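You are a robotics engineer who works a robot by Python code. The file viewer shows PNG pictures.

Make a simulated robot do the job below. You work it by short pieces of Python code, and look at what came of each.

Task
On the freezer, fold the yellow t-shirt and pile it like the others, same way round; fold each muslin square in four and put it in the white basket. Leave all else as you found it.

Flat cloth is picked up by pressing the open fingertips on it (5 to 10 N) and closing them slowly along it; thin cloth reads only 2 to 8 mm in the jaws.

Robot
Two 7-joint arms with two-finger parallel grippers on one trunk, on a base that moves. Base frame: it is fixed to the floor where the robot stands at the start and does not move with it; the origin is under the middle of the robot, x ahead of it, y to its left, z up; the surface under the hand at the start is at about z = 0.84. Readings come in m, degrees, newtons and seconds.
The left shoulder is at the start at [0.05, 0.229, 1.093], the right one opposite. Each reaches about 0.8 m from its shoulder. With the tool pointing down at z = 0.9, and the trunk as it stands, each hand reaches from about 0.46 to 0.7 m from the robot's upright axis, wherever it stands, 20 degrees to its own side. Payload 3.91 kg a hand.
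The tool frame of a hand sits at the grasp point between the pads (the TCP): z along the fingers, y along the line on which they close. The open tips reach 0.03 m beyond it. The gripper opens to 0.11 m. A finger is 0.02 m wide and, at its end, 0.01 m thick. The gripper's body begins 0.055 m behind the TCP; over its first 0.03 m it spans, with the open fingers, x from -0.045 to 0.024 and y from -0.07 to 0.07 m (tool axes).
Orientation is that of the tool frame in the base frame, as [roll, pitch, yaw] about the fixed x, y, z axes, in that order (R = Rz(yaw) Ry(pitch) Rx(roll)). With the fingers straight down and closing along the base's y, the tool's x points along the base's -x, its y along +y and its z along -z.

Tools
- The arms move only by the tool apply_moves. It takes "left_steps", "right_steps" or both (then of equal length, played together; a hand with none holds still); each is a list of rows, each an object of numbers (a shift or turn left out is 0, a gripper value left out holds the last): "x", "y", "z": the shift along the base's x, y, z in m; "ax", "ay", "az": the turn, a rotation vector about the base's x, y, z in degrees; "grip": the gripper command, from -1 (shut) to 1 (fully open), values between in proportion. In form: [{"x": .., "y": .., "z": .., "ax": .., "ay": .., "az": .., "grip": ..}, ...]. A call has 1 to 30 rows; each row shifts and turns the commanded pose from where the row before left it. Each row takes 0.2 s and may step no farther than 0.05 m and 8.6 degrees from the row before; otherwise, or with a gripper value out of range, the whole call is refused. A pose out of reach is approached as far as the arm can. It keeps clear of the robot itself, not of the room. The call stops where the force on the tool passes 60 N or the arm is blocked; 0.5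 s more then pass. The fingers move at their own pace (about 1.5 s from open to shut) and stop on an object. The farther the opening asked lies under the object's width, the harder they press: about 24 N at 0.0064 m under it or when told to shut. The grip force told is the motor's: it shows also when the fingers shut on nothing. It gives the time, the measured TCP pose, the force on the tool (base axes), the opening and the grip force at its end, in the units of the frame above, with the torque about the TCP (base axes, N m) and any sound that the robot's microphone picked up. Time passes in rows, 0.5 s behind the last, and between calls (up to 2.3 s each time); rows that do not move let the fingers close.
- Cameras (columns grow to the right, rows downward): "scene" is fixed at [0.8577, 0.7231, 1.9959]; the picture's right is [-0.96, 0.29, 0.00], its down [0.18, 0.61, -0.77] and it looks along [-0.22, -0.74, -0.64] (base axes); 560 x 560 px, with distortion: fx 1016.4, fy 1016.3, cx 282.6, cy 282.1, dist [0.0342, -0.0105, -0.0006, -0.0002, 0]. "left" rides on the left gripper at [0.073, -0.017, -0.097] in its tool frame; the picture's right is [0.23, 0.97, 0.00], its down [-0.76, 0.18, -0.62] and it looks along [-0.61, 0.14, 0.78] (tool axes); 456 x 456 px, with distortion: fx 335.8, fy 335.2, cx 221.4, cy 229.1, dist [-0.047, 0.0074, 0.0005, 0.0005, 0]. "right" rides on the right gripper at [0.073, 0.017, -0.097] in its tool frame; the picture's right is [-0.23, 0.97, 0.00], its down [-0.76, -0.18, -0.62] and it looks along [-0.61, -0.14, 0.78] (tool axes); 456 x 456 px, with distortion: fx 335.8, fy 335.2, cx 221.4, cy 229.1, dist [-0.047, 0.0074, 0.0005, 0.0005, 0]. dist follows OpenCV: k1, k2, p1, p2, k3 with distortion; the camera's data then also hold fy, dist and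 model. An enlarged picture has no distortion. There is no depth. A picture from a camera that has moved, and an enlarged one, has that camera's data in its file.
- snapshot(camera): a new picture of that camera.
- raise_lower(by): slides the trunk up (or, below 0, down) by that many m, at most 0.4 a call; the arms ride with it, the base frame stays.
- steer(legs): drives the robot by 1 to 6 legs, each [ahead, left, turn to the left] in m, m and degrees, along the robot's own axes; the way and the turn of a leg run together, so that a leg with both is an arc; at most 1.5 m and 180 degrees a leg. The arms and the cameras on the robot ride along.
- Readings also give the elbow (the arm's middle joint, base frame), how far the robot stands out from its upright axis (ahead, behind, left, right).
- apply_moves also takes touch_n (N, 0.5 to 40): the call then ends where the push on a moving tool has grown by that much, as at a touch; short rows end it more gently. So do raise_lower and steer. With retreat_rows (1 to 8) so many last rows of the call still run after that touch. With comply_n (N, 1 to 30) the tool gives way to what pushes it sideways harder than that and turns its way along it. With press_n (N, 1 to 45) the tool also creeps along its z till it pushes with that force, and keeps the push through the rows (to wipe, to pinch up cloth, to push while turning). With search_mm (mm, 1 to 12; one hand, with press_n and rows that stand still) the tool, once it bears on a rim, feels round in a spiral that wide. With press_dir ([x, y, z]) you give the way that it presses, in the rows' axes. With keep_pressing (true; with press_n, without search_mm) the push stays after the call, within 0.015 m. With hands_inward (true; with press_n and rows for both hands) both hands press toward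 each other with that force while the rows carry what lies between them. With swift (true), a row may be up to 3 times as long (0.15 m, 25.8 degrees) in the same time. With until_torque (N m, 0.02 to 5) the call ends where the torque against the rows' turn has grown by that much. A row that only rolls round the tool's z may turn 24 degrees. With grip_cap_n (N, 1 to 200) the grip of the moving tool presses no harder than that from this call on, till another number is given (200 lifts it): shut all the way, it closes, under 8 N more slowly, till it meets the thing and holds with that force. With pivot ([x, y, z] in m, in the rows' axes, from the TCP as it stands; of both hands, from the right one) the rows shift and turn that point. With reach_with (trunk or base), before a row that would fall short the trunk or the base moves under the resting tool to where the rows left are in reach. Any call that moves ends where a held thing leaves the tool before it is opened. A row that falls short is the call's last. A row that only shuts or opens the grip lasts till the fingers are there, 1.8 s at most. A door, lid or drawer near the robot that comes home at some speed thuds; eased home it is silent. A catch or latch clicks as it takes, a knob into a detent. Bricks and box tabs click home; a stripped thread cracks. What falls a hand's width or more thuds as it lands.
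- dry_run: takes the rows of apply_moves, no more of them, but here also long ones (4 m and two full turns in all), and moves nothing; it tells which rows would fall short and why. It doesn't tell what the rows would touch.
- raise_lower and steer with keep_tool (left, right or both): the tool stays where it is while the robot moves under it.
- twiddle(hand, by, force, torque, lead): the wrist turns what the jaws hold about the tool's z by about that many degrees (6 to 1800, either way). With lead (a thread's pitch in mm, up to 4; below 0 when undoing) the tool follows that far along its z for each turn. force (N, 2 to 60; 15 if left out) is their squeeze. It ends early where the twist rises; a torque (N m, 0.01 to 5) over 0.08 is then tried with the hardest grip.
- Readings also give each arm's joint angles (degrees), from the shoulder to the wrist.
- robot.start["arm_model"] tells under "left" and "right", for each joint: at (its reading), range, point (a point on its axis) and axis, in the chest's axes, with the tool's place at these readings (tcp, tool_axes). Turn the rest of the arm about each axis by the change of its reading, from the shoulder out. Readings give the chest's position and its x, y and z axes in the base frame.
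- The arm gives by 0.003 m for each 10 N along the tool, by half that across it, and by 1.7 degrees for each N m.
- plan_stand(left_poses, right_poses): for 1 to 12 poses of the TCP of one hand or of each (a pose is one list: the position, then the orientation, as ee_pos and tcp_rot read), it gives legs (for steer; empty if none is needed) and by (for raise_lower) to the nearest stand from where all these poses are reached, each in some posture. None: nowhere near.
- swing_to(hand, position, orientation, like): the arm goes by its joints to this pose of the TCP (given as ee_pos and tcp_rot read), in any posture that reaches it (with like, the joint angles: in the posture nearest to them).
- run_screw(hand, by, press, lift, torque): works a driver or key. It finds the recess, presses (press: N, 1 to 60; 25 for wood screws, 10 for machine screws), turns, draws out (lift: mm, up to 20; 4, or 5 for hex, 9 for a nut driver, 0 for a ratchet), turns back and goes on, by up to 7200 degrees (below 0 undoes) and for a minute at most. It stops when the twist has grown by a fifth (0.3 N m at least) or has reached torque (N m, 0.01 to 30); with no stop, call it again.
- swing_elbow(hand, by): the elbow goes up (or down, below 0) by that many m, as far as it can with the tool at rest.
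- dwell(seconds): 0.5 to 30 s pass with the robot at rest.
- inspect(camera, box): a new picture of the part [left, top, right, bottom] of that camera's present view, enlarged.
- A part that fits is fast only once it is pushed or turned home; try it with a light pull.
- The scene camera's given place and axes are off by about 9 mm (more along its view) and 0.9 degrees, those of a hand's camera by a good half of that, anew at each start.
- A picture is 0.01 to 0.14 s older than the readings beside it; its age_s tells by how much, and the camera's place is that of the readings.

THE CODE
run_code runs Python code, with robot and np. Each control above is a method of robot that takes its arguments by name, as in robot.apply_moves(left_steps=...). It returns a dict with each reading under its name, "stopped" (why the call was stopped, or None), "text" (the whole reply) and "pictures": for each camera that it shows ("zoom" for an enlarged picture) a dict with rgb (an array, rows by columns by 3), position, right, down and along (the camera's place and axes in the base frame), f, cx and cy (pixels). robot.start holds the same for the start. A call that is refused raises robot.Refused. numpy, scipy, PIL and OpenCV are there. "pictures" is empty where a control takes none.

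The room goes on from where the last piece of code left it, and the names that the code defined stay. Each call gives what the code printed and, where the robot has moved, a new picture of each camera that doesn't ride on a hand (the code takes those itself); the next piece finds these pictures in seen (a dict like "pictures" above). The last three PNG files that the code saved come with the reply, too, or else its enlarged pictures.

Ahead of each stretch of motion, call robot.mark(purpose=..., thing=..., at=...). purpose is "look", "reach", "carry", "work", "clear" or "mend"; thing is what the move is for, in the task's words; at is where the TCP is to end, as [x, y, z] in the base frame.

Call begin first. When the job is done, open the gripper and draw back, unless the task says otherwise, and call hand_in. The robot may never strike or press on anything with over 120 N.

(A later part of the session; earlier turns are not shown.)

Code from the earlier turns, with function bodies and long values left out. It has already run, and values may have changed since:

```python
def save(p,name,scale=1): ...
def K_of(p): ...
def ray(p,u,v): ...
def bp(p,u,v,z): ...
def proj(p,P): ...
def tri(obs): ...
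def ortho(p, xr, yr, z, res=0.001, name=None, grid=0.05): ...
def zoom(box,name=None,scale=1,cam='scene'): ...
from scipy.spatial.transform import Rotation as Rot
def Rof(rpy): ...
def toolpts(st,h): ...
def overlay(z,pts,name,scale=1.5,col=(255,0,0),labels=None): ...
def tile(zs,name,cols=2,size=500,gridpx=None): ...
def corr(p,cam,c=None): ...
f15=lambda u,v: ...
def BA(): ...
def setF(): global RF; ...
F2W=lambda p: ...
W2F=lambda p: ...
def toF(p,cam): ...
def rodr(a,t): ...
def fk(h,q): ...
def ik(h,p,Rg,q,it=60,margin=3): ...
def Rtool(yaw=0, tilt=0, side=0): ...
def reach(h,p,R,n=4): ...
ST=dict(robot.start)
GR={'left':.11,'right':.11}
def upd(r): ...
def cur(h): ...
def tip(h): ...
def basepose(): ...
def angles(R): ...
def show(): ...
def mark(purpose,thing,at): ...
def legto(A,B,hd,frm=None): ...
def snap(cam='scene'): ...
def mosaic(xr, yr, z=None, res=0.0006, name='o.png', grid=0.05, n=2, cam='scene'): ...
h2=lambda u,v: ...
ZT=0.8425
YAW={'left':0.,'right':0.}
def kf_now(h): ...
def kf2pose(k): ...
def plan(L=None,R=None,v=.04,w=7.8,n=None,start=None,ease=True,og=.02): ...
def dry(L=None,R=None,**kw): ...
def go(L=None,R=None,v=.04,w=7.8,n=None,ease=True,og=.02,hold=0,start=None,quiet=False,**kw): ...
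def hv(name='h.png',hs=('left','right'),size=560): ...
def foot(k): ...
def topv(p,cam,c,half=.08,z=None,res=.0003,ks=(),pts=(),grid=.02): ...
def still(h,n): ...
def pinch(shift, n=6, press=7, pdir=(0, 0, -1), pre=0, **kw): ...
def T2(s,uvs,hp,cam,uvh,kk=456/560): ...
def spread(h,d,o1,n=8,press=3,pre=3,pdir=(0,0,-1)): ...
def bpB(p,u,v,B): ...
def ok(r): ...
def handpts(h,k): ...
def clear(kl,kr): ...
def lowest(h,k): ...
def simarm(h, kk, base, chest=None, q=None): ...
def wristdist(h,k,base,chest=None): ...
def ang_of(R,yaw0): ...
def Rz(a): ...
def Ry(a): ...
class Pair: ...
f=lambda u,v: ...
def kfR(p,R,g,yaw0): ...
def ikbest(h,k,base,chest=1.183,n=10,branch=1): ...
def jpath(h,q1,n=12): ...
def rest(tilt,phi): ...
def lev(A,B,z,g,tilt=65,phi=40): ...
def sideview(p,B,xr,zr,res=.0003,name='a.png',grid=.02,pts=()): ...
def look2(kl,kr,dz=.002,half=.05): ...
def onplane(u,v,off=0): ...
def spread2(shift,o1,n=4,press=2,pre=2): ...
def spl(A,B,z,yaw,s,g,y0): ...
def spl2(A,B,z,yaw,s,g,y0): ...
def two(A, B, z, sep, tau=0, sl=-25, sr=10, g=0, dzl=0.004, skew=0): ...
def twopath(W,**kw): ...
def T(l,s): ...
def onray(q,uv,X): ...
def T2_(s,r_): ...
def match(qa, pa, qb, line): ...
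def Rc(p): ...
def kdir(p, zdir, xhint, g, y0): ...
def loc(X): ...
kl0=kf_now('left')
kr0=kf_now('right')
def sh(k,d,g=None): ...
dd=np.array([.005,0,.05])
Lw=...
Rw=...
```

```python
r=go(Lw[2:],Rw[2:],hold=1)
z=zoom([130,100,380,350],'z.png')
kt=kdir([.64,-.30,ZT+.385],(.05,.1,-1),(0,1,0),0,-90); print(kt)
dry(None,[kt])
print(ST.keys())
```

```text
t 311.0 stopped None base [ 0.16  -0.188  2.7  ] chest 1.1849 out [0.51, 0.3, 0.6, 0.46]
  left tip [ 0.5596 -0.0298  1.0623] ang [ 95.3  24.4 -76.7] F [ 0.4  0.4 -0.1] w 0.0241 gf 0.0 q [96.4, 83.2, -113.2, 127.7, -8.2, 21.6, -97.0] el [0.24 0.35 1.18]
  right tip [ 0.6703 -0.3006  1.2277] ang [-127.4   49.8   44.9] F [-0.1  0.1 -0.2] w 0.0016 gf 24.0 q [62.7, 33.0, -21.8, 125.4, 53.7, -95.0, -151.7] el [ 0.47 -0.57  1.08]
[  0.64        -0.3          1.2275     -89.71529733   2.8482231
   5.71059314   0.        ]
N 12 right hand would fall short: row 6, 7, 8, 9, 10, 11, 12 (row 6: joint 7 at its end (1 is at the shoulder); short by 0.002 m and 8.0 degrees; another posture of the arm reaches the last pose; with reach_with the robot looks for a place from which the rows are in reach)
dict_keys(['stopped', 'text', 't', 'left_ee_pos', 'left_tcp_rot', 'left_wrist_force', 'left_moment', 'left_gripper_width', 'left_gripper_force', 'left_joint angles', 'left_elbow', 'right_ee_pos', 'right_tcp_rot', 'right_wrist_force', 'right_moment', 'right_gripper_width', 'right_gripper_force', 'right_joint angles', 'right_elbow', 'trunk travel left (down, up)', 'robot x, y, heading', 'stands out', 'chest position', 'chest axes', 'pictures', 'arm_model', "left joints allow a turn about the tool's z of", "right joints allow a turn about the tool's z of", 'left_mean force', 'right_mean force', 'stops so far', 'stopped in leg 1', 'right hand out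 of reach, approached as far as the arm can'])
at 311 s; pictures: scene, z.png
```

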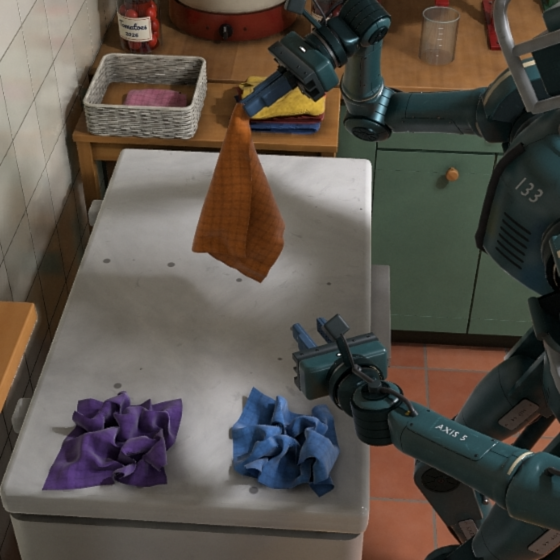

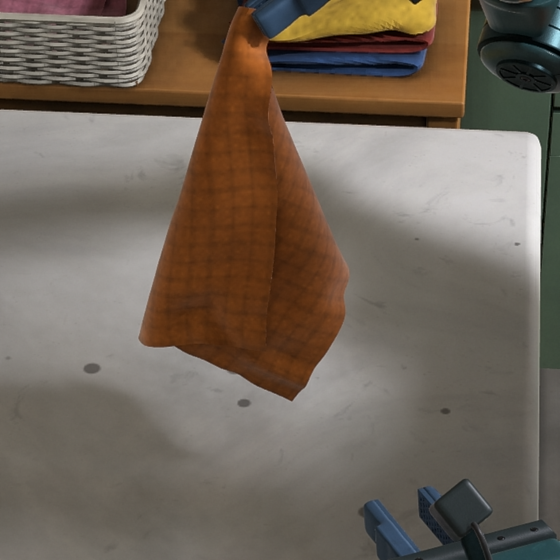

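```python
def FK(h,q):
    am=robot.start['arm_model'][h]; Rm_=np.eye(3); tt=np.zeros(3); J=[]
    for a0,pt,ax,qq in zip(am['at'],am['point'],am['axis'],q):
        pt=np.array(pt); ax=np.array(ax)/np.linalg.norm(ax); Rj=Rot.from_rotvec(ax*np.radians(qq-a0)).as_matrix()
        J.append(Rm_@pt+tt); tt=Rm_@(pt-Rj@pt)+tt; Rm_=Rm_@Rj
    C=np.array(ST['chest axes']).T; c=np.array(ST['chest position'])
    p=C@(Rm_@np.array(am['tcp'])+tt)+c; Rt=C@Rm_@np.array(am['tool_axes']).T
    return W2F(p),np.array([W2F(Rt[:,i]) for i in range(3)]).T,[W2F(C@j+c) for j in J]
q0=np.array(ST['right_joint angles']); p,Rt,J=FK('right',q0); print(p+.03*Rt[:,2],tip('right'),angles(Rt))
from scipy.optimize import least_squares
def IK(h,k,like):
    pt,Rt=kf2pose(np.array(k,float))
    def f(q):
        p,R_,_=FK(h,q); return np.r_[(p-pt)*1000,np.degrees(Rot.from_matrix(R_@Rt.T).as_rotvec())*3,(q-like)*.01]
    return least_squares(f,np.array(like,float)).x
for like in ([105,40,-70,85,-75,105,-25],[80,45,-45,100,-90,110,-25]):
    q1=IK('right',kt,like); print(np.round(q1))
    for t in np.linspace(0,1,7):
        p,Rt,J=FK('right',q0+(q1-q0)*t); print(np.round(p+.03*Rt[:,2]-[0,0,ZT],2),np.round(Rt[:,2],2))
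```

```text
[ 0.67070306 -0.30074339  1.22784648] [ 0.67034354 -0.30060019  1.22768708] [-127.47375503   49.7775706    44.87984554]
[111.  29. -72.  80. -74. 114. -29.]
[ 0.67 -0.3   0.39] [ 0.76  0.46 -0.46]
[ 0.72 -0.27  0.54] [0.86 0.49 0.16]
[ 0.67 -0.23  0.66] [0.54 0.56 0.63]
[ 0.58 -0.16  0.67] [0.04 0.79 0.61]
[ 0.54 -0.11  0.57] [-0.24  0.97  0.06]
[ 0.58 -0.15  0.44] [-0.13  0.75 -0.64]
[ 0.64 -0.3   0.38] [ 0.05  0.1  -0.99]
[ 99.  23. -52.  80. -88. 126. -27.]
[ 0.67 -0.3   0.39] [ 0.76  0.46 -0.46]
[ 0.72 -0.28  0.55] [0.85 0.47 0.23]
[ 0.66 -0.26  0.68] [0.48 0.5  0.72]
[ 0.57 -0.19  0.69] [-0.06  0.74  0.67]
[ 0.53 -0.13  0.58] [-0.29  0.95  0.08]
[ 0.59 -0.16  0.44] [-0.13  0.76 -0.64]
[ 0.64 -0.3   0.38] [ 0.05  0.1  -0.99]
at 311 s; pictures: none, as the robot has not moved
```

```python
kt=kdir([.66,-.30,ZT+.375],(.25,.15,-1),(0,1,0),0,-90); print(np.round(kt,2))
q1=IK('right',kt,[100,40,-75,90,-80,100,-25]); print(np.round(q1))
def tipq(q):
    p,Rt,J=FK('right',q); return p+.03*Rt[:,2],Rt,J
def prev(qa,qb):
    for t in np.linspace(0,1,6):
        p,Rt,J=tipq(qa+(qb-qa)*t); print('  ',np.round(p-[0,0,ZT],2),np.round(Rt[:,2],2),np.round(J[3],2))
prev(q0,q1)
qm0=(q0+q1)/2
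qm=qm0.copy(); qm[:4]=least_squares(lambda x:np.r_[(tipq(np.r_[x,qm0[4:]])[0]-[.67,-.28,ZT+.39])*1000,(x-qm0[:4])*.1],qm0[:4]).x
print(np.round(qm)); prev(q0,qm); prev(qm,q1)
```

```text
[  0.66  -0.3    1.22 -87.94  13.89   8.53   0.  ]
[110.  34. -72.  89. -81. 104. -29.]
   [ 0.67 -0.3   0.39] [ 0.76  0.46 -0.46] [ 0.47 -0.57  1.08]
   [ 0.71 -0.27  0.57] [0.84 0.47 0.28] [ 0.49 -0.57  1.12]
   [ 0.63 -0.21  0.68] [0.36 0.63 0.69] [ 0.49 -0.56  1.16]
   [ 0.54 -0.13  0.62] [-0.12  0.93  0.34] [ 0.5  -0.56  1.2 ]
   [ 0.58 -0.14  0.46] [-0.06  0.87 -0.49] [ 0.49 -0.56  1.24]
   [ 0.66 -0.3   0.37] [ 0.24  0.14 -0.96] [ 0.48 -0.56  1.28]
[ 66.  67. -60. 121. -14.   5. -91.]
   [ 0.67 -0.3   0.39] [ 0.76  0.46 -0.46] [ 0.47 -0.57  1.08]
   [ 0.71 -0.31  0.42] [ 0.9   0.4  -0.19] [ 0.46 -0.6   1.09]
   [ 0.73 -0.32  0.46] [0.92 0.4  0.08] [ 0.44 -0.62  1.1 ]
   [ 0.73 -0.31  0.47] [0.83 0.48 0.27] [ 0.42 -0.65  1.11]
   [ 0.7  -0.29  0.45] [0.69 0.66 0.31] [ 0.39 -0.67  1.13]
   [ 0.67 -0.28  0.39] [0.52 0.84 0.18] [ 0.36 -0.69  1.14]
   [ 0.67 -0.28  0.39] [0.52 0.84 0.18] [ 0.36 -0.69  1.14]
   [ 0.63 -0.23  0.4 ] [0.23 0.97 0.07] [ 0.4  -0.67  1.15]
   [ 0.61 -0.21  0.39] [ 0.03  0.98 -0.21] [ 0.43 -0.65  1.17]
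   [ 0.61 -0.21  0.36] [-0.01  0.83 -0.56] [ 0.46 -0.62  1.2 ]
   [ 0.64 -0.25  0.35] [ 0.09  0.54 -0.84] [ 0.47 -0.59  1.24]
   [ 0.66 -0.3   0.37] [ 0.24  0.14 -0.96] [ 0.48 -0.56  1.28]
at 311 s; pictures: none, as the robot has not moved
```

```python
def swing(h,p,Rt,like):
    Rw_=np.array([F2W(Rt[:,i]) for i in range(3)]).T
    r=upd(robot.swing_to(hand=h,position=[float(x) for x in F2W(p)],orientation=[float(x) for x in Rot.from_matrix(Rw_).as_euler('xyz',degrees=True)],like=[float(x) for x in like]))
    return r
mark('mend','orange muslin square: hang it from one corner',kt[:3])
p,Rt,_=FK('right',qm); r=swing('right',p,Rt,qm); print(r['stopped'],ST['right_joint angles'])
p,Rt=kf2pose(kt); r=swing('right',p,Rt,q1); YAW['right']=-90.; show()
pl,pr=hv(); z=zoom([150,110,370,330],'z.png')
```

```text
None [-66.3, 112.3, 64.5, 120.2, 77.6, 18.3, -172.7]
Traceback (most recent call last):
  File "code148", line 7, in <module>
    p,Rt=kf2pose(kt); r=swing('right',p,Rt,q1); YAW['right']=-90.; show()
                        ~~~~~^^^^^^^^^^^^^^^^^
  File "code148", line 3, in swing
    r=upd(robot.swing_to(hand=h,position=[float(x) for x in F2W(p)],orientation=[float(x) for x in Rot.from_matrix(Rw_).as_euler('xyz',degrees=True)],like=[float(x) for x in like]))
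          ~~~~~~~~~~~~~~^^^^^^^^^^^^^^^^^^^^^^^^^^^^^^^^^^^^^^^^^^^^^^^^^^^^^^^^^^^^^^^^^^^^^^^^^^^^^^^^^^^^^^^^^^^^^^^^^^^^^^^^^^^^^^^^^^^^^^^^^^^^^^^^^^^^^^^^^^^^^^^^^^^^^^^^^^^^
Refused: it found no way there; nothing moved
at 318 s; pictures: scene
```

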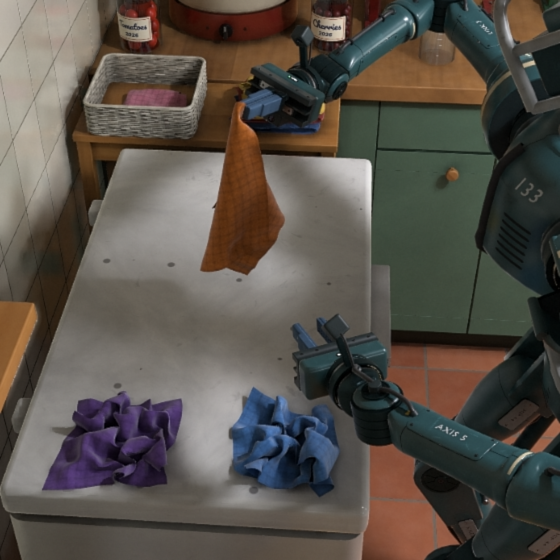

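```python
print(r['text']); show()
q0=np.array(ST['right_joint angles'])
dry(None,[kt])
prev(q0,q1); prev(q0,qm)
```

```text
t: 317.6
left_ee_pos: [0.5098, -0.1991, 1.0687]
left_tcp_rot: [-178.7, -77.8, -87.5]
left_wrist_force: [0.7, 0.4, -0.1]
left_moment: [-0.07, 0.01, -0.11]
left_gripper_width: 0.0241
left_gripper_force: 0.2
left_joint angles: [96.6, 83.2, -113.3, 127.7, -8.3, 21.7, -96.8]
left_elbow: [0.351, 0.2379, 1.1829]
right_ee_pos: [0.5019, -0.5205, 1.2274]
right_tcp_rot: [47.4, -75.1, 169.1]
right_wrist_force: [-0.1, -0.3, -0.6]
right_moment: [0.04, -0.04, -0.02]
right_gripper_width: 0.0016
right_gripper_force: 24.0
right_joint angles: [-66.3, 112.3, 64.5, 120.2, 77.6, 18.3, -172.7]
right_elbow: [0.0902, -0.774, 1.23]
trunk travel left (down, up): [-0.405, 0.098]
robot x, y, heading: [0.0822, -0.2327, -18.3]
stands out: [0.52, 0.3, 0.6, 0.58]
chest position: [0.0827, -0.2356, 1.1845]
chest axes: [[0.949, -0.3152, 0.0], [0.3152, 0.949, 0.0], [0.0, 0.0, 1.0]]
stops so far: 1
t 317.6 stopped None base [ 0.16  -0.188  2.7  ] chest 1.1845 out [0.52, 0.3, 0.6, 0.58]
  left tip [ 0.5596 -0.0298  1.0624] ang [ 95.3  24.2 -76.6] F [ 0.5  0.6 -0.1] w 0.0241 gf 0.2 q [96.6, 83.2, -113.3, 127.7, -8.3, 21.7, -96.8] el [0.24 0.35 1.18]
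  right tip [ 0.6705 -0.2809  1.2326] ang [-72.8  31.  101.7] F [ 0.  -0.3 -0.6] w 0.0016 gf 24.0 q [-66.3, 112.3, 64.5, 120.2, 77.6, 18.3, -172.7] el [ 0.36 -0.69  1.23]
N 13 every row is in reach
   [ 0.67 -0.28  0.39] [0.51 0.84 0.17] [ 0.36 -0.69  1.23]
   [ 0.64 -0.41  0.48] [0.45 0.8  0.4 ] [ 0.27 -0.72  1.22]
   [ 0.59 -0.45  0.47] [0.24 0.88 0.41] [ 0.26 -0.72  1.14]
   [ 0.58 -0.39  0.41] [-0.06  0.99  0.12] [ 0.34 -0.69  1.09]
   [ 0.6  -0.3   0.35] [-0.2   0.83 -0.52] [ 0.44 -0.63  1.14]
   [ 0.66 -0.3   0.37] [ 0.24  0.14 -0.96] [ 0.48 -0.56  1.28]
   [ 0.67 -0.28  0.39] [0.51 0.84 0.17] [ 0.36 -0.69  1.23]
   [ 0.68 -0.36  0.39] [0.63 0.77 0.11] [ 0.3  -0.71  1.24]
   [ 0.68 -0.42  0.39] [0.71 0.69 0.12] [ 0.26 -0.72  1.21]
   [ 0.68 -0.42  0.38] [0.72 0.68 0.16] [ 0.26 -0.72  1.16]
   [ 0.68 -0.37  0.38] [0.65 0.74 0.19] [ 0.3  -0.71  1.13]
   [ 0.67 -0.28  0.39] [0.52 0.84 0.18] [ 0.36 -0.69  1.14]
at 320 s; pictures: scene
```

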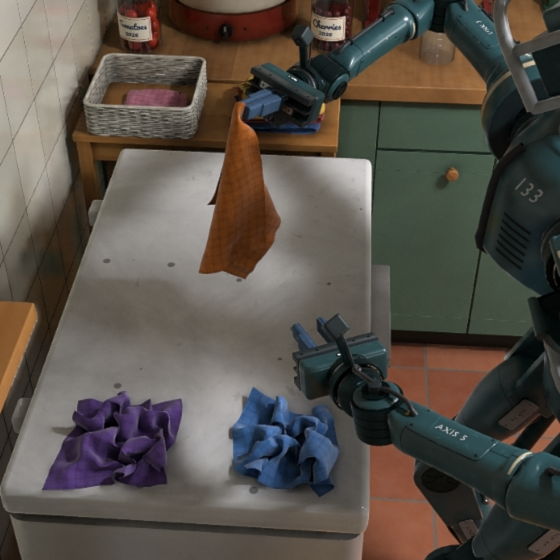

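```python
def dev(qa,qb,h='right'):
    P=np.array([FK(h,qa+(qb-qa)*t)[0] for t in np.linspace(0,1,21)]); a,b=P[0],P[-1]; u=(b-a); tt=np.clip((P-a)@u/(u@u),0,1)
    return np.linalg.norm(P-a-np.outer(tt,u),axis=1).max(),min(a[2],b[2])-P[:,2].min()
res=[]
for A_ in (.58,.62,.66):
  for B_ in (-.3,-.36,-.42):
    for fd_ in ((.25,.15,-1),(.1,.45,-1),(.3,.5,-1)):
        k=kdir([A_,B_,ZT+.38],fd_,(0,1,0),0,-90); qq=IK('right',k,[100,40,-75,90,-80,100,-25])
        res.append((np.round(dev(q0,qq),3).tolist(),A_,B_,fd_,np.round(qq).tolist()))
for x in sorted(res)[:12]: print(x)
print(dev(q0,q1))
```

```text
([0.086, 0.008], 0.58, -0.42, (0.25, 0.15, -1), [110.0, 57.0, -66.0, 107.0, -73.0, 111.0, -32.0])
([0.091, 0.0], 0.58, -0.42, (0.3, 0.5, -1), [104.0, 67.0, -61.0, 108.0, -65.0, 97.0, -40.0])
([0.092, 0.0], 0.58, -0.42, (0.1, 0.45, -1), [104.0, 61.0, -62.0, 100.0, -61.0, 105.0, -37.0])
([0.092, 0.0], 0.62, -0.42, (0.3, 0.5, -1), [102.0, 62.0, -62.0, 100.0, -69.0, 97.0, -44.0])
([0.093, 0.014], 0.62, -0.42, (0.25, 0.15, -1), [109.0, 53.0, -68.0, 99.0, -77.0, 110.0, -37.0])
([0.095, 0.0], 0.58, -0.36, (0.3, 0.5, -1), [104.0, 59.0, -61.0, 111.0, -68.0, 94.0, -31.0])
([0.1, 0.0], 0.62, -0.42, (0.1, 0.45, -1), [104.0, 56.0, -63.0, 91.0, -65.0, 106.0, -42.0])
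([0.105, 0.006], 0.58, -0.36, (0.25, 0.15, -1), [111.0, 48.0, -67.0, 107.0, -73.0, 108.0, -23.0])
([0.106, 0.0], 0.66, -0.42, (0.3, 0.5, -1), [102.0, 57.0, -63.0, 91.0, -72.0, 97.0, -49.0])
([0.107, 0.021], 0.66, -0.42, (0.25, 0.15, -1), [109.0, 49.0, -70.0, 90.0, -81.0, 108.0, -43.0])
([0.11, 0.0], 0.62, -0.36, (0.3, 0.5, -1), [103.0, 55.0, -62.0, 103.0, -71.0, 95.0, -35.0])
([0.111, 0.0], 0.58, -0.36, (0.1, 0.45, -1), [104.0, 54.0, -63.0, 102.0, -63.0, 102.0, -29.0])
(np.float64(0.1957123000609189), np.float64(0.0221710759498861))
at 320 s; pictures: none, as the robot has not moved
```

```python
kt=kdir([.62,-.36,ZT+.38],(.28,.42,-1),(0,1,0),0,-90); q1=IK('right',kt,[100,50,-68,100,-75,97,-30]); print(np.round(q1),dev(q0,q1))
mark('mend','orange muslin square: hang it from one corner',kt[:3])
p,Rt=kf2pose(kt); r=swing('right',p,Rt,q1); YAW['right']=-90.; show()
pl,pr=hv(); z=zoom([170,90,390,310],'z.png')
```

```text
[104.  53. -63. 102. -72.  98. -34.] (np.float64(0.11298824526936142), np.float64(0.0))
Traceback (most recent call last):
  File "code151", line 3, in <module>
    p,Rt=kf2pose(kt); r=swing('right',p,Rt,q1); YAW['right']=-90.; show()
                        ~~~~~^^^^^^^^^^^^^^^^^
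  File "code148", line 3, in swing
    r=upd(robot.swing_to(hand=h,position=[float(x) for x in F2W(p)],orientation=[float(x) for x in Rot.from_matrix(Rw_).as_euler('xyz',degrees=True)],like=[float(x) for x in like]))
          ~~~~~~~~~~~~~~^^^^^^^^^^^^^^^^^^^^^^^^^^^^^^^^^^^^^^^^^^^^^^^^^^^^^^^^^^^^^^^^^^^^^^^^^^^^^^^^^^^^^^^^^^^^^^^^^^^^^^^^^^^^^^^^^^^^^^^^^^^^^^^^^^^^^^^^^^^^^^^^^^^^^^^^^^^^
Refused: it found no way there; nothing moved
at 320 s; pictures: scene
```

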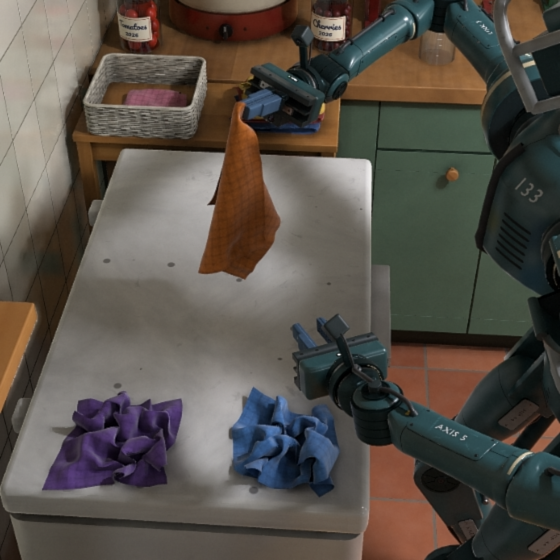

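```python
kt=kdir([.64,-.33,ZT+.375],(.25,.35,-1),(0,1,0),0,-90)
assert ok(dry(None,[kt]))
mark('mend','orange muslin square: hang it from one corner',kt[:3])
r=go(None,[kt],hold=1)
pl,pr=hv(); z=zoom([170,90,390,310],'z.png')
```

```text
N 12 every row is in reach
t 323.8 stopped None base [ 0.16  -0.188  2.7  ] chest 1.1848 out [0.5, 0.3, 0.6, 0.46]
  left tip [ 0.5597 -0.0298  1.0624] ang [ 95.3  24.3 -76.6] F [ 0.2  0.5 -0.1] w 0.0241 gf 0.0 q [96.6, 83.2, -113.3, 127.7, -8.2, 21.7, -96.9] el [0.24 0.35 1.18]
  right tip [ 0.6404 -0.3298  1.2174] ang [-85.6  13.2  19.1] F [-0.1 -0.1 -0.3] w 0.0016 gf 24.4 q [-21.6, 147.2, 36.9, 96.2, -31.2, 63.8, -57.5] el [ 0.34 -0.57  1.43]
at 324 s; pictures: scene, h.png, z.png
```

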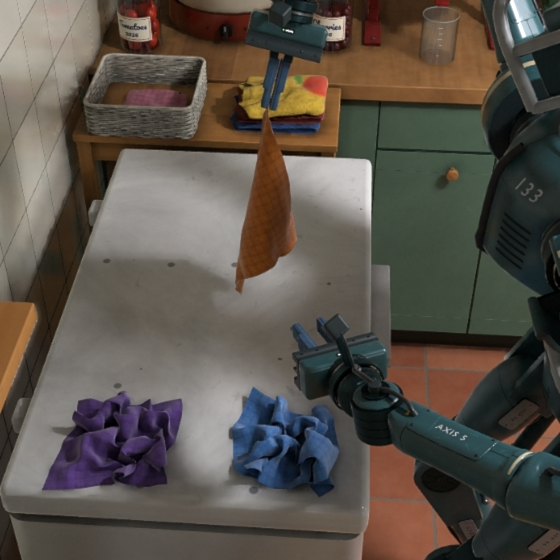

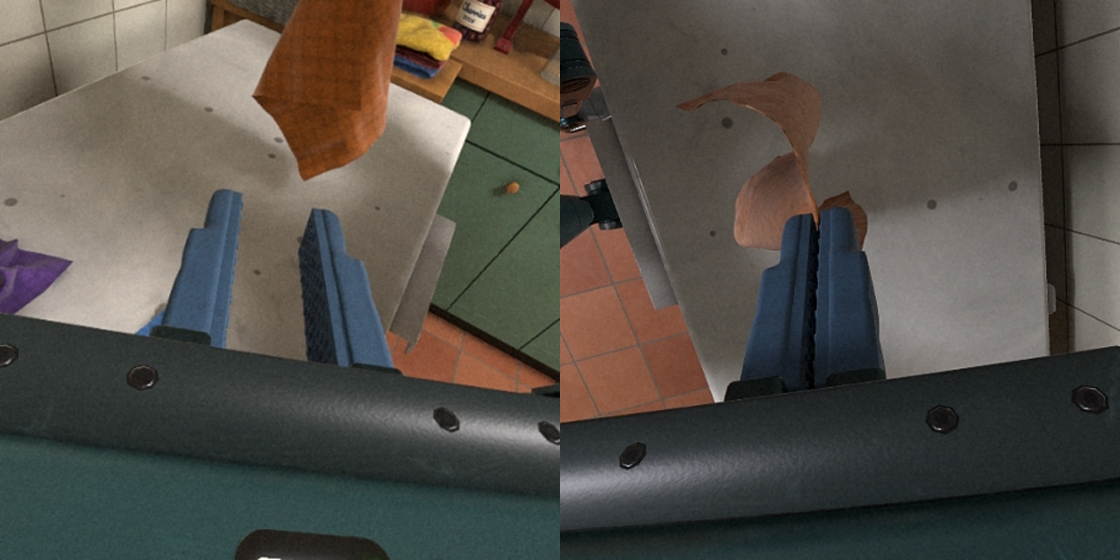

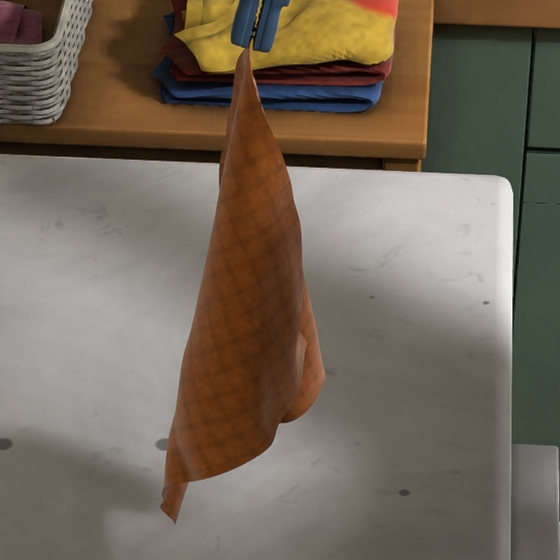

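```python
pl,pr=hv(); z=zoom([170,90,390,310],'z.png')
```

```text
at 327 s; pictures: h.png, z.png
```

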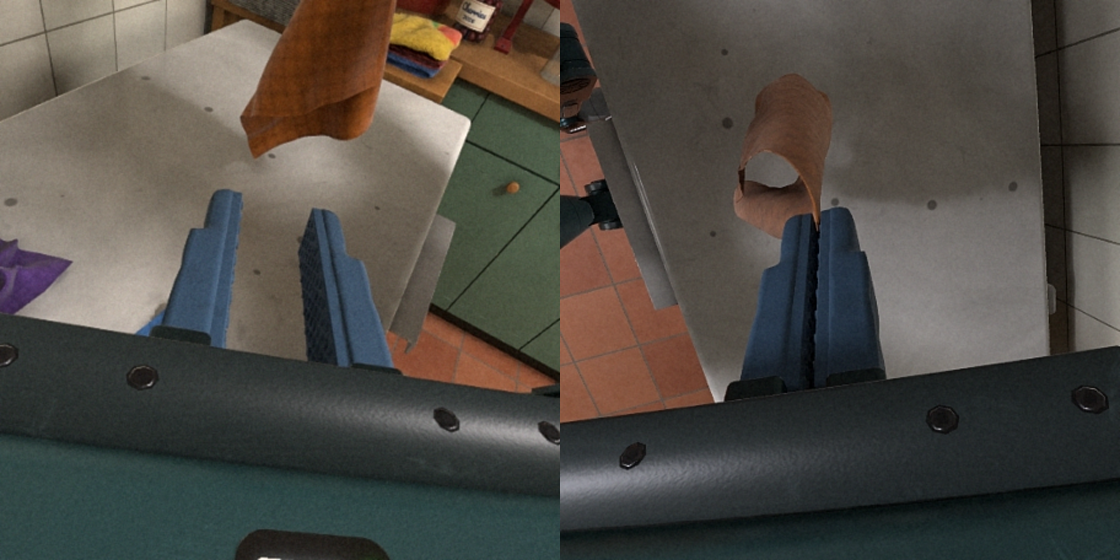

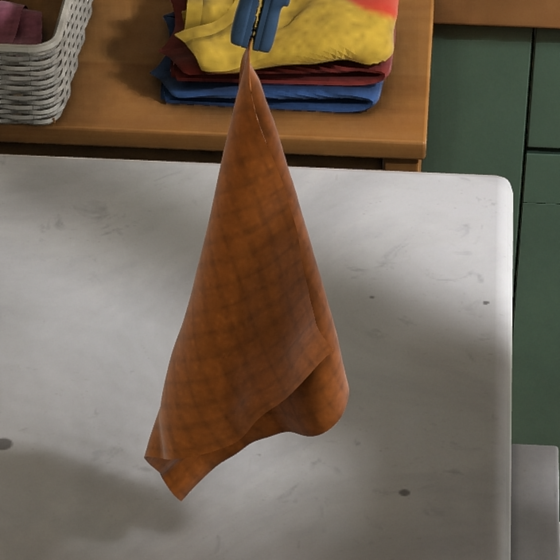

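```python
W1=[(.62,-.27,.30,.225,8),(.53,-.27,.265,.225,0),(.44,-.27,.26,.225,-9),(.415,-.27,.225,.225,-13),(.46,-.27,.21,.225,-4),(.52,-.27,.19,.225,3),(.60,-.27,.15,.225,10),(.68,-.27,.11,.225,14),(.59,-.27,.066,.225,14),(.522,-.27,.007,.225,10)]
L1,R1=twopath(W1,sl=-10,sr=25)
dry(None,R1)
q0=np.array(ST['right_joint angles']); q1=IK('right',kf_now('right'),[100,50,-68,100,-75,97,-30]); print(q1,dev(q0,q1)); prev(q0,q1)
r=upd(robot.dwell(seconds=3))
pl,pr=hv(); z=zoom([170,90,390,310],'z.png')
```

```text
N 21 every row is in reach
[105.55498759  44.70350863 -66.54667189  96.2588942  -75.64001943
  99.28698323 -31.67237375] (np.float64(0.27897803488368905), np.float64(0.052473665201607345))
   [ 0.64 -0.33  0.37] [ 0.23  0.32 -0.92] [ 0.34 -0.57  1.43]
   [ 0.62 -0.52  0.43] [ 0.45  0.32 -0.83] [ 0.24 -0.66  1.38]
   [ 0.59 -0.6   0.39] [ 0.49  0.45 -0.75] [ 0.21 -0.72  1.27]
   [ 0.61 -0.55  0.33] [ 0.38  0.61 -0.7 ] [ 0.27 -0.72  1.18]
   [ 0.64 -0.44  0.34] [ 0.21  0.61 -0.77] [ 0.38 -0.69  1.17]
   [ 0.64 -0.33  0.37] [ 0.23  0.32 -0.92] [ 0.45 -0.61  1.26]
at 333 s; pictures: scene, h.png, z.png
```

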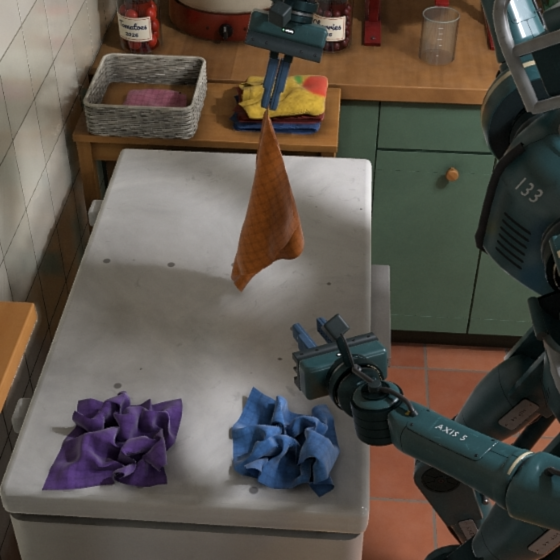

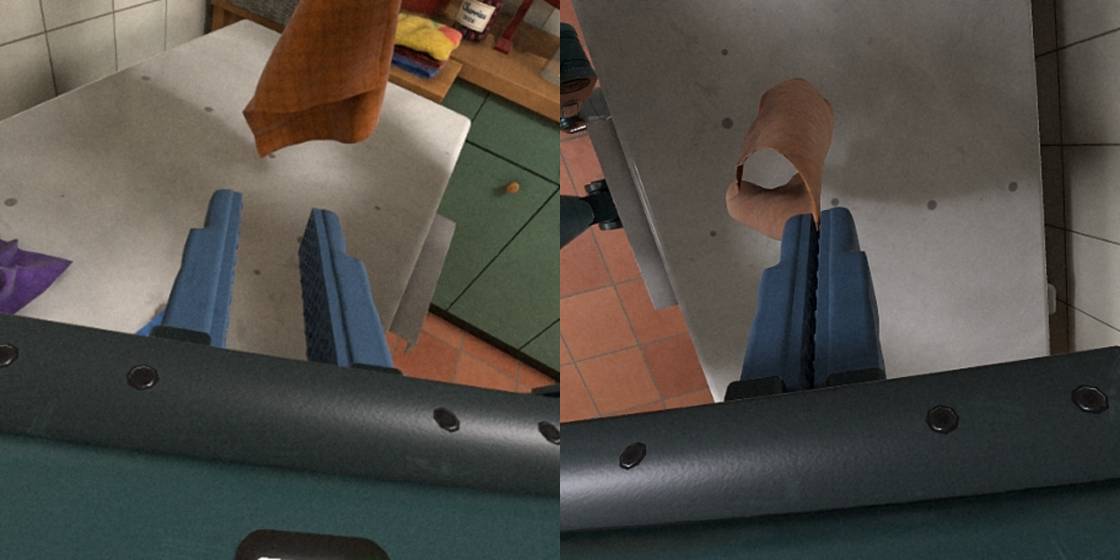

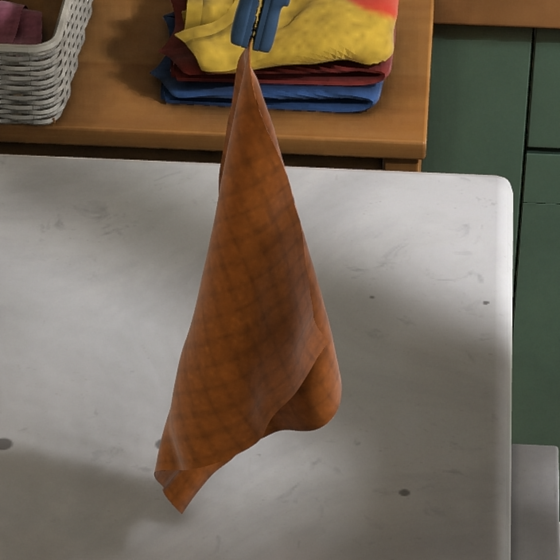

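```python
for s_,ps in((-30,-20),(-25,-30),(-20,-35)):
    kt=kfR([.65,-.33,ZT+.385],Rz(ps)@Rtool(-90,0,s_),0,-90); print(np.round(kt,1)); dry(None,[kt])
```

```text
[   0.6   -0.3    1.2 -107.5   -9.8  -28.5    0. ]
N 9 right hand would fall short: row 4, 5, 6, 7, 8, 9 (row 4: joint 2 at its end (1 is at the shoulder); short by 0.003 m and 4.0 degrees; another posture of the arm reaches the last pose; with reach_with the robot looks for a place from which the rows are in reach)
[   0.6   -0.3    1.2 -117.6  -12.2  -22.     0. ]
N 9 right hand would fall short: row 5, 6, 7, 8, 9 (row 5: joint 2 at its end (1 is at the shoulder); short by 0.005 m and 7.0 degrees; another posture of the arm reaches the last pose; with reach_with the robot looks for a place from which the rows are in reach)
[   0.6   -0.3    1.2 -123.3  -11.3  -16.6    0. ]
N 9 right hand would fall short: row 5, 6, 7, 8, 9 (row 5: joint 2 at its end (1 is at the shoulder); short by 0.005 m and 7.0 degrees; another posture of the arm reaches the last pose; with reach_with the robot looks for a place from which the rows are in reach)
at 334 s; pictures: scene
```

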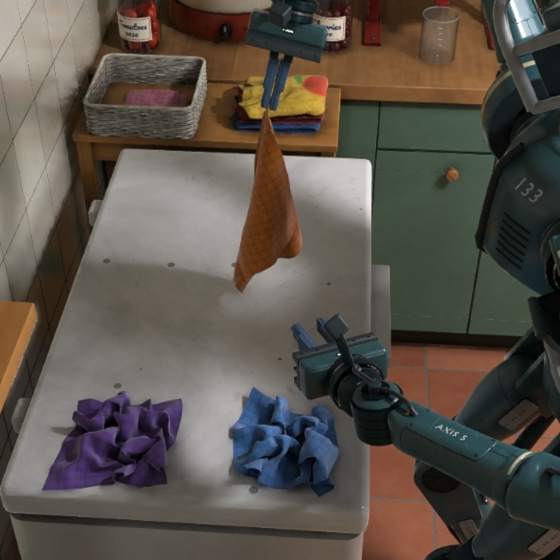

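```python
for s_,ps,P_ in((-25,-20,(.58,-.52)),(-25,0,(.60,-.53)),(-25,20,(.63,-.52)),(-30,0,(.58,-.54))):
    kt=kfR([P_[0],P_[1],ZT+.37],Rz(ps)@Rtool(-90,0,s_),0,-90); print(np.round(kt,2)); dry(None,[kt])
```

```text
[   0.58   -0.52    1.21 -108.26   -8.31  -23.66    0.  ]
N 8 every row is in reach
[  0.6   -0.53   1.21 -90.     0.   -25.     0.  ]
N 7 every row is in reach
[  0.63  -0.52   1.21 -71.74   8.31 -23.66   0.  ]
N 8 every row is in reach
[  0.58  -0.54   1.21 -90.     0.   -30.     0.  ]
N 8 every row is in reach
at 334 s; pictures: scene
```

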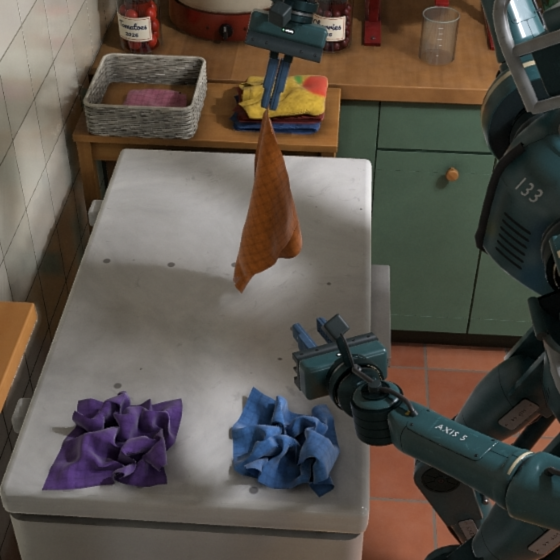

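```python
kt=kfR([.60,-.52,ZT+.375],Rz(-10)@Rtool(-90,0,-28),0,-90)
kl=spl(.555,-.35,ZT+.165,20,-86,.024,90); kg=spl(.60,-.50,ZT+.14,20,-88,.024,90)
r=dry([kl,kg],[kt,kt]); print(clear(kl,kt),clear(kg,kt)); assert ok(r)
mark('mend','orange muslin square: take the next corner',kl[:3])
r=go([kl],[kt],v=.025,w=4,hold=2)
r=upd(robot.dwell(seconds=2))
pl,pr=hv(); z=zoom([190,50,410,270],'z.png')
```

```text
N 15 every row is in reach
0.23957761540617642 0.18244574931109206
t 337.0 stopped None base [ 0.16  -0.188  2.7  ] chest 1.1847 out [0.49, 0.3, 0.39, 0.47]
  left tip [ 0.5548 -0.3505  1.0074] ang [ 91.7  19.8 -85.6] F [ 0.1  0.8 -0.1] w 0.0241 gf 0.0 q [53.0, 22.6, -83.6, 112.7, -2.3, -16.5, -122.2] el [0.43 0.15 1.01]
  right tip [ 0.6    -0.5206  1.2177] ang [-98.8  -4.4 -27.8] F [-0.3 -0.2 -0.5] w 0.0016 gf 23.7 q [-26.9, 145.1, 39.1, 91.2, -63.7, 106.6, -48.1] el [ 0.36 -0.58  1.41]
at 340 s; pictures: scene, h.png, z.png
```

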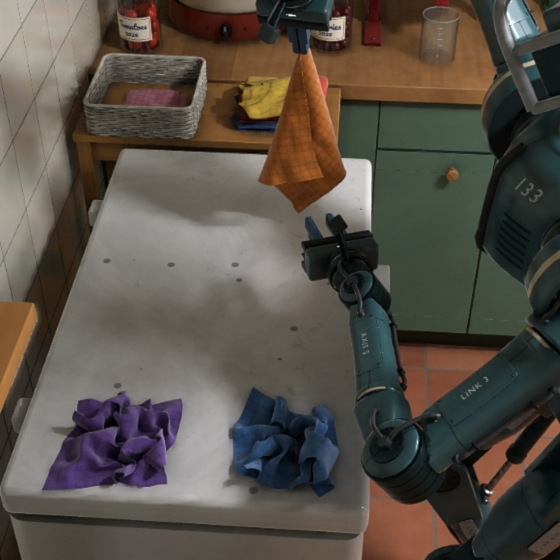

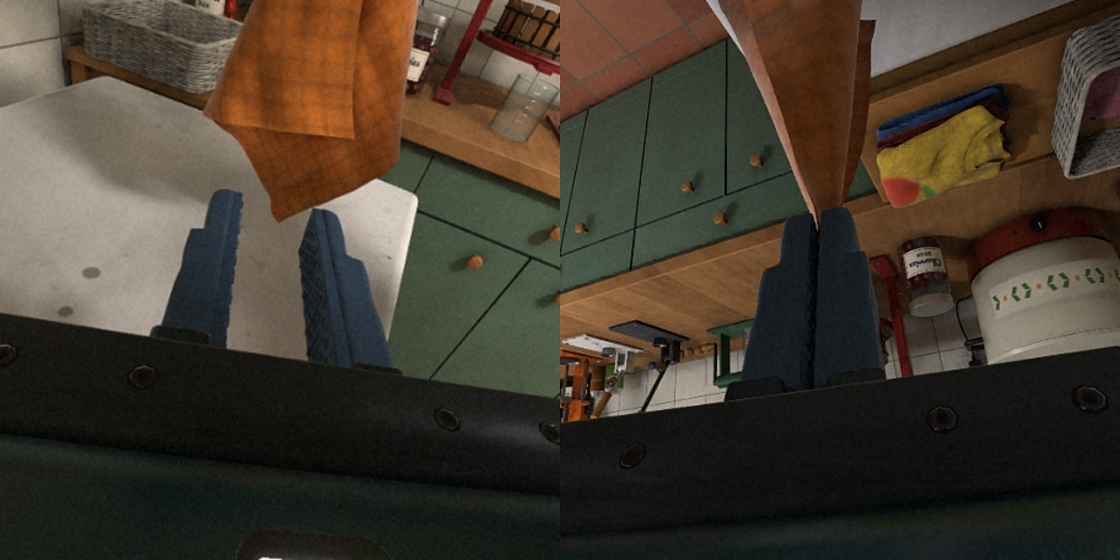

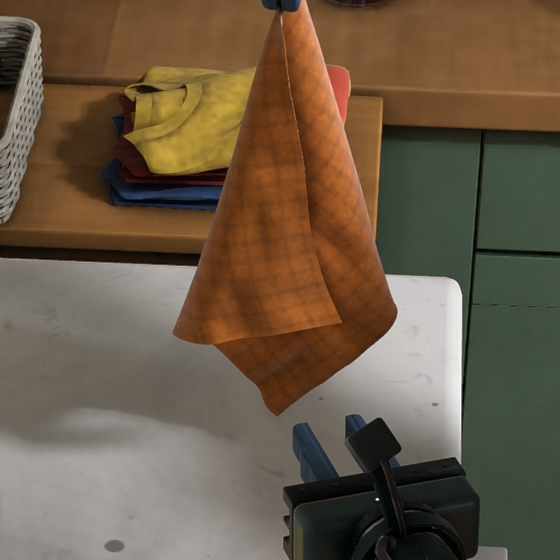

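```python
pl2=snap('left'); zs=zoom([240,110,360,230]); zl=zoom([160,20,340,200],cam='left'); tile([zs,zl],'a.png',size=800)
```

```text
at 342 s; pictures: a.png
```

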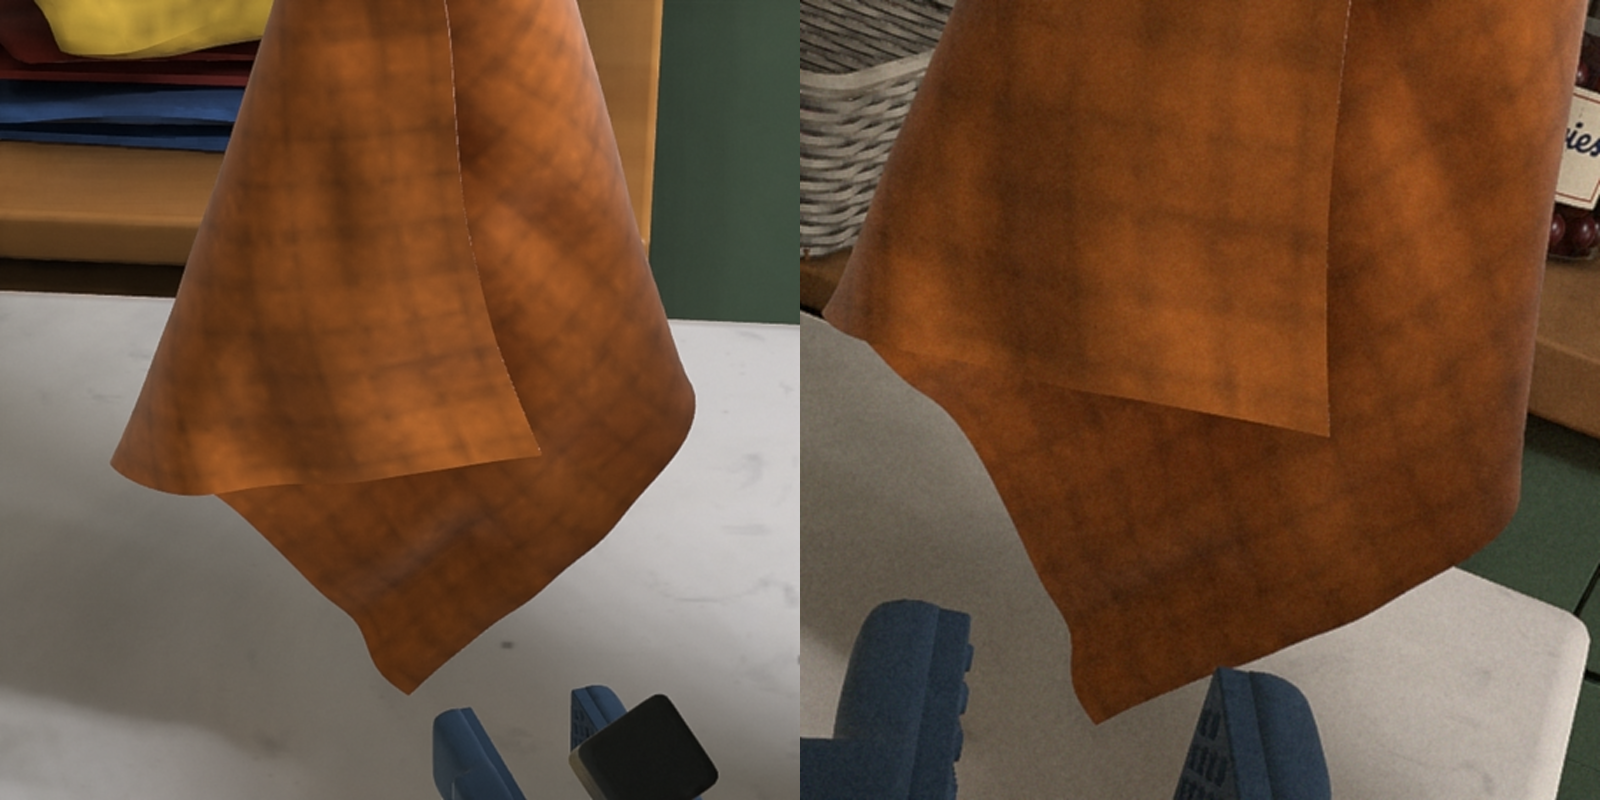

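```python
qs=toF(zs,'scene'); ql=toF(zl,'left')
def TT(s,l): return tri([(qs,s[0]*.7,s[1]*.7),(ql,(l[0]-800)*.57,l[1]*.57)])
for nm,s_,l_ in (('C3',(540,455),(1329,436)),('C2',(409,694),(1097,724)),('hemfar',(112,463),(825,318)),('rfold',(695,405),(1520,500))):
    X,e=TT(s_,l_); print(nm,np.round(X-[0,0,ZT],4),np.round(e,4),round(np.linalg.norm(X-tip('right')),3))
for p_ in ((450,466),(350,482),(250,488)):
    X,e=match(qs,np.array(p_)*.7,ql,(np.array([(1329,436),(1050,385),(865,342),(825,318)])-[800,0])*.57); print('hem',np.round(X-[0,0,ZT],3),e)
for p_ in ((500,355),(470,245),(450,50)):
    X,e=match(qs,np.array(p_)*.7,ql,(np.array([(1329,436),(1327,280),(1338,120),(1350,0)])-[800,0])*.57); print('edge',np.round(X-[0,0,ZT],3),e)
```

```text
C3 [ 0.5548 -0.4802  0.1517] [0.0036 0.0036] 0.231
C2 [ 0.5918 -0.5551  0.022 ] [0.005 0.005] 0.355
hemfar [ 0.6719 -0.5233  0.1165] [0.004 0.004] 0.268
rfold [ 0.5163 -0.5235  0.1387] [0.0021 0.0021] 0.251
hem [ 0.582 -0.476  0.148] 7.226019540711424e-05
hem [ 0.607 -0.471  0.146] 8.0883675626112e-05
hem [ 0.633 -0.473  0.141] 8.233425889920207e-05
edge [ 0.566 -0.446  0.205] 0.00345541060448686
edge [ 0.576 -0.518  0.191] 0.0033406740597211222
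edge [ 0.597 -0.845  0.051] 3.644795620339351e-05
at 342 s; pictures: none, as the robot has not moved
```

```python
C3=onray(ql,((1329-800)*.57,436*.57),TT((540,455),(1329,436))[0]); print(C3-[0,0,ZT])
tr=tip('right'); kr0=kf_now('right')
for dps,newtip,ang in ((0,(.60,-.52),65),(0,(.60,-.52),55),(-25,(.60,-.49),50),(-35,(.60,-.48),45),(-35,(.57,-.48),45),(-25,(.62,-.50),55)):
    kr=kfR([newtip[0],newtip[1],tr[2]],Rz(dps)@kf2pose(kr0)[1],0,-90)
    c=np.array([newtip[0],newtip[1],tr[2]])+Rz(dps)@(C3-tr); hd=Rz(dps)@np.array([1,.1,0])
    fd=np.array([np.sin(np.radians(ang)),-np.cos(np.radians(ang)),0])
    tg=c+.022*hd+[0,0,.011]
    k1=kdir(tg-.065*fd,fd,(0,0,1),.03,90); k2=kdir(tg,fd,(0,0,1),.03,90)
    print(dps,newtip,ang,'mismatch',round(np.degrees(np.arccos(fd@hd/np.linalg.norm(hd)))),round(clear(k2,kr),3)); r=dry([k1,k2],[kr,kr])
```

```text
[ 0.55130076 -0.48078561  0.1525454 ]
0 (0.6, -0.52) 65 mismatch 31 0.191
N 13 left hand would fall short: row 12, 13 (row 12: the arm would meet the robot's body; short by 0.014 m and 0.0 degrees; no clear posture reaches the last pose from here; it does with the base -0.071 m ahead and -0.071 to the left; it does with the tool turned by [0.0, 0.0, -15.0] degrees about the base axes; with reach_with the robot looks for a place from which the rows are in reach)
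0 (0.6, -0.52) 55 mismatch 41 0.191
N 10 every row is in reach
-25 (0.6, -0.49) 50 mismatch 21 0.189
N 9 right hand would fall short: row 5 (row 5: joint 2, 6 at its end (1 is at the shoulder); short by 0.005 m and 3.0 degrees; another posture of the arm reaches the last pose; with reach_with the robot looks for a place from which the rows are in reach)
-35 (0.6, -0.48) 45 mismatch 16 0.188
N 10 right hand would fall short: row 4, 5 (row 4: joint 2, 6 at its end (1 is at the shoulder); short by 0.005 m and 4.0 degrees; another posture of the arm reaches the last pose; with reach_with the robot looks for a place from which the rows are in reach)
-35 (0.57, -0.48) 45 mismatch 16 0.188
N 10 right hand would fall short: row 6 (row 6: joint 2, 6 at its end (1 is at the shoulder); short by 0.004 m and 3.0 degrees; another posture of the arm reaches the last pose; with reach_with the robot looks for a place from which the rows are in reach)
-25 (0.62, -0.5) 55 mismatch 16 0.188
N 10 right hand would fall short: row 5 (row 5: joint 2, 6 at its end (1 is at the shoulder); short by 0.006 m and 3.0 degrees; another posture of the arm reaches the last pose; with reach_with the robot looks for a place from which the rows are in reach)
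at 342 s; pictures: scene
```

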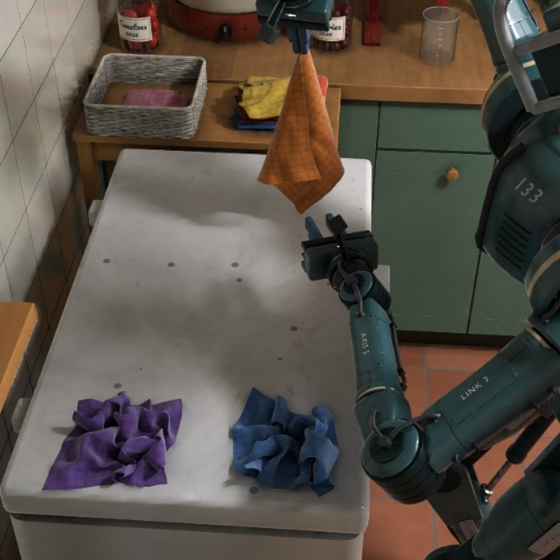

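```python
ang=57
fd=np.array([np.sin(np.radians(ang)),-np.cos(np.radians(ang)),0]); nn=np.array([-fd[1],fd[0],0])
edge=C3+[.003,0,.011]
tg=edge+.022*fd+.009*nn
k1=kdir(tg-.05*fd,fd,(0,0,1),.034,90); k2=kdir(tg,fd,(0,0,1),.034,90)
k0=kdir([.535,-.42,tg[2]],(np.sin(np.radians(42)),-np.cos(np.radians(42)),0),(0,0,1),.034,90)
print(np.round([k0,k1,k2],3))
kl2,kr2=two(.62,-.29,.29,.215,8,sl=-15,sr=22)
Lk=[k0,k1,k2,spl(.58,-.42,ZT+.175,25,-86,0,90),spl(.59,-.30,ZT+.21,8,-78,0,90),spl(.61,-.22,ZT+.26,3,-48,0,90),kl2]
Rk=[kr0,kr0,kr0,kfR([.60,-.505,ZT+.365],Rz(-8)@Rtool(-90,0,-20),0,-90),kfR([.61,-.46,ZT+.335],Rz(-4)@Rtool(-90,0,-5),0,-90),kfR([.615,-.42,ZT+.31],Rtool(-90,4,10),0,-90),kr2]
print([round(np.linalg.norm(a[:3]-b[:3]),3) for a,b in zip(Lk,Rk)],[round(clear(a,b),3) for a,b in zip(Lk,Rk)])
r=dry(Lk,Rk)
```

```text
[[ 5.350e-01 -4.200e-01  1.006e+00  9.000e+01  4.200e+01 -9.000e+01
   3.400e-02]
 [ 5.360e-01 -4.580e-01  1.006e+00  9.000e+01  5.700e+01 -9.000e+01
   3.400e-02]
 [ 5.780e-01 -4.850e-01  1.006e+00  9.000e+01  5.700e+01 -9.000e+01
   3.400e-02]]
[np.float64(0.243), np.float64(0.23), np.float64(0.216), np.float64(0.209), np.float64(0.204), np.float64(0.206), np.float64(0.215)] [np.float64(0.229), np.float64(0.213), np.float64(0.187), np.float64(0.193), np.float64(0.193), np.float64(0.15), np.float64(0.099)]
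N 28 every row is in reach
at 342 s; pictures: scene
```

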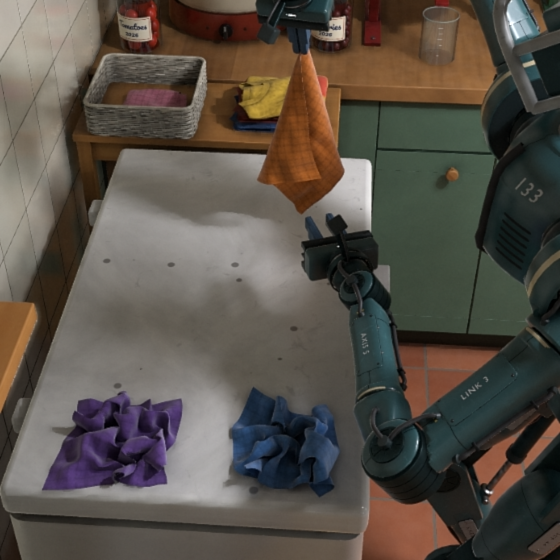

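```python
mark('mend','orange muslin square: take the next corner',k2[:3])
r=go([k0,k1],None,v=.03,hold=1)
zl=zoom([130,60,350,280],cam='left'); zs=zoom([255,130,375,250]); tile([zs,zl],'a.png',size=800)
```

```text
t 343.9 stopped None base [ 0.16  -0.188  2.7  ] chest 1.1852 out [0.49, 0.3, 0.3, 0.47]
  left tip [ 0.5357 -0.4581  1.0065] ang [ 89.3  57.4 -90.6] F [ 0.1  0.5 -0.3] w 0.034 gf 0.1 q [31.5, -14.2, -86.7, 93.8, -49.1, -62.7, -109.3] el [ 0.36 -0.05  0.93]
  right tip [ 0.5999 -0.5206  1.2175] ang [-98.8  -4.4 -27.7] F [ 0.  -0.6 -0.4] w 0.0016 gf 23.9 q [-27.0, 145.0, 39.1, 91.2, -63.7, 106.6, -48.0] el [ 0.36 -0.58  1.41]
at 344 s; pictures: scene, a.png
```

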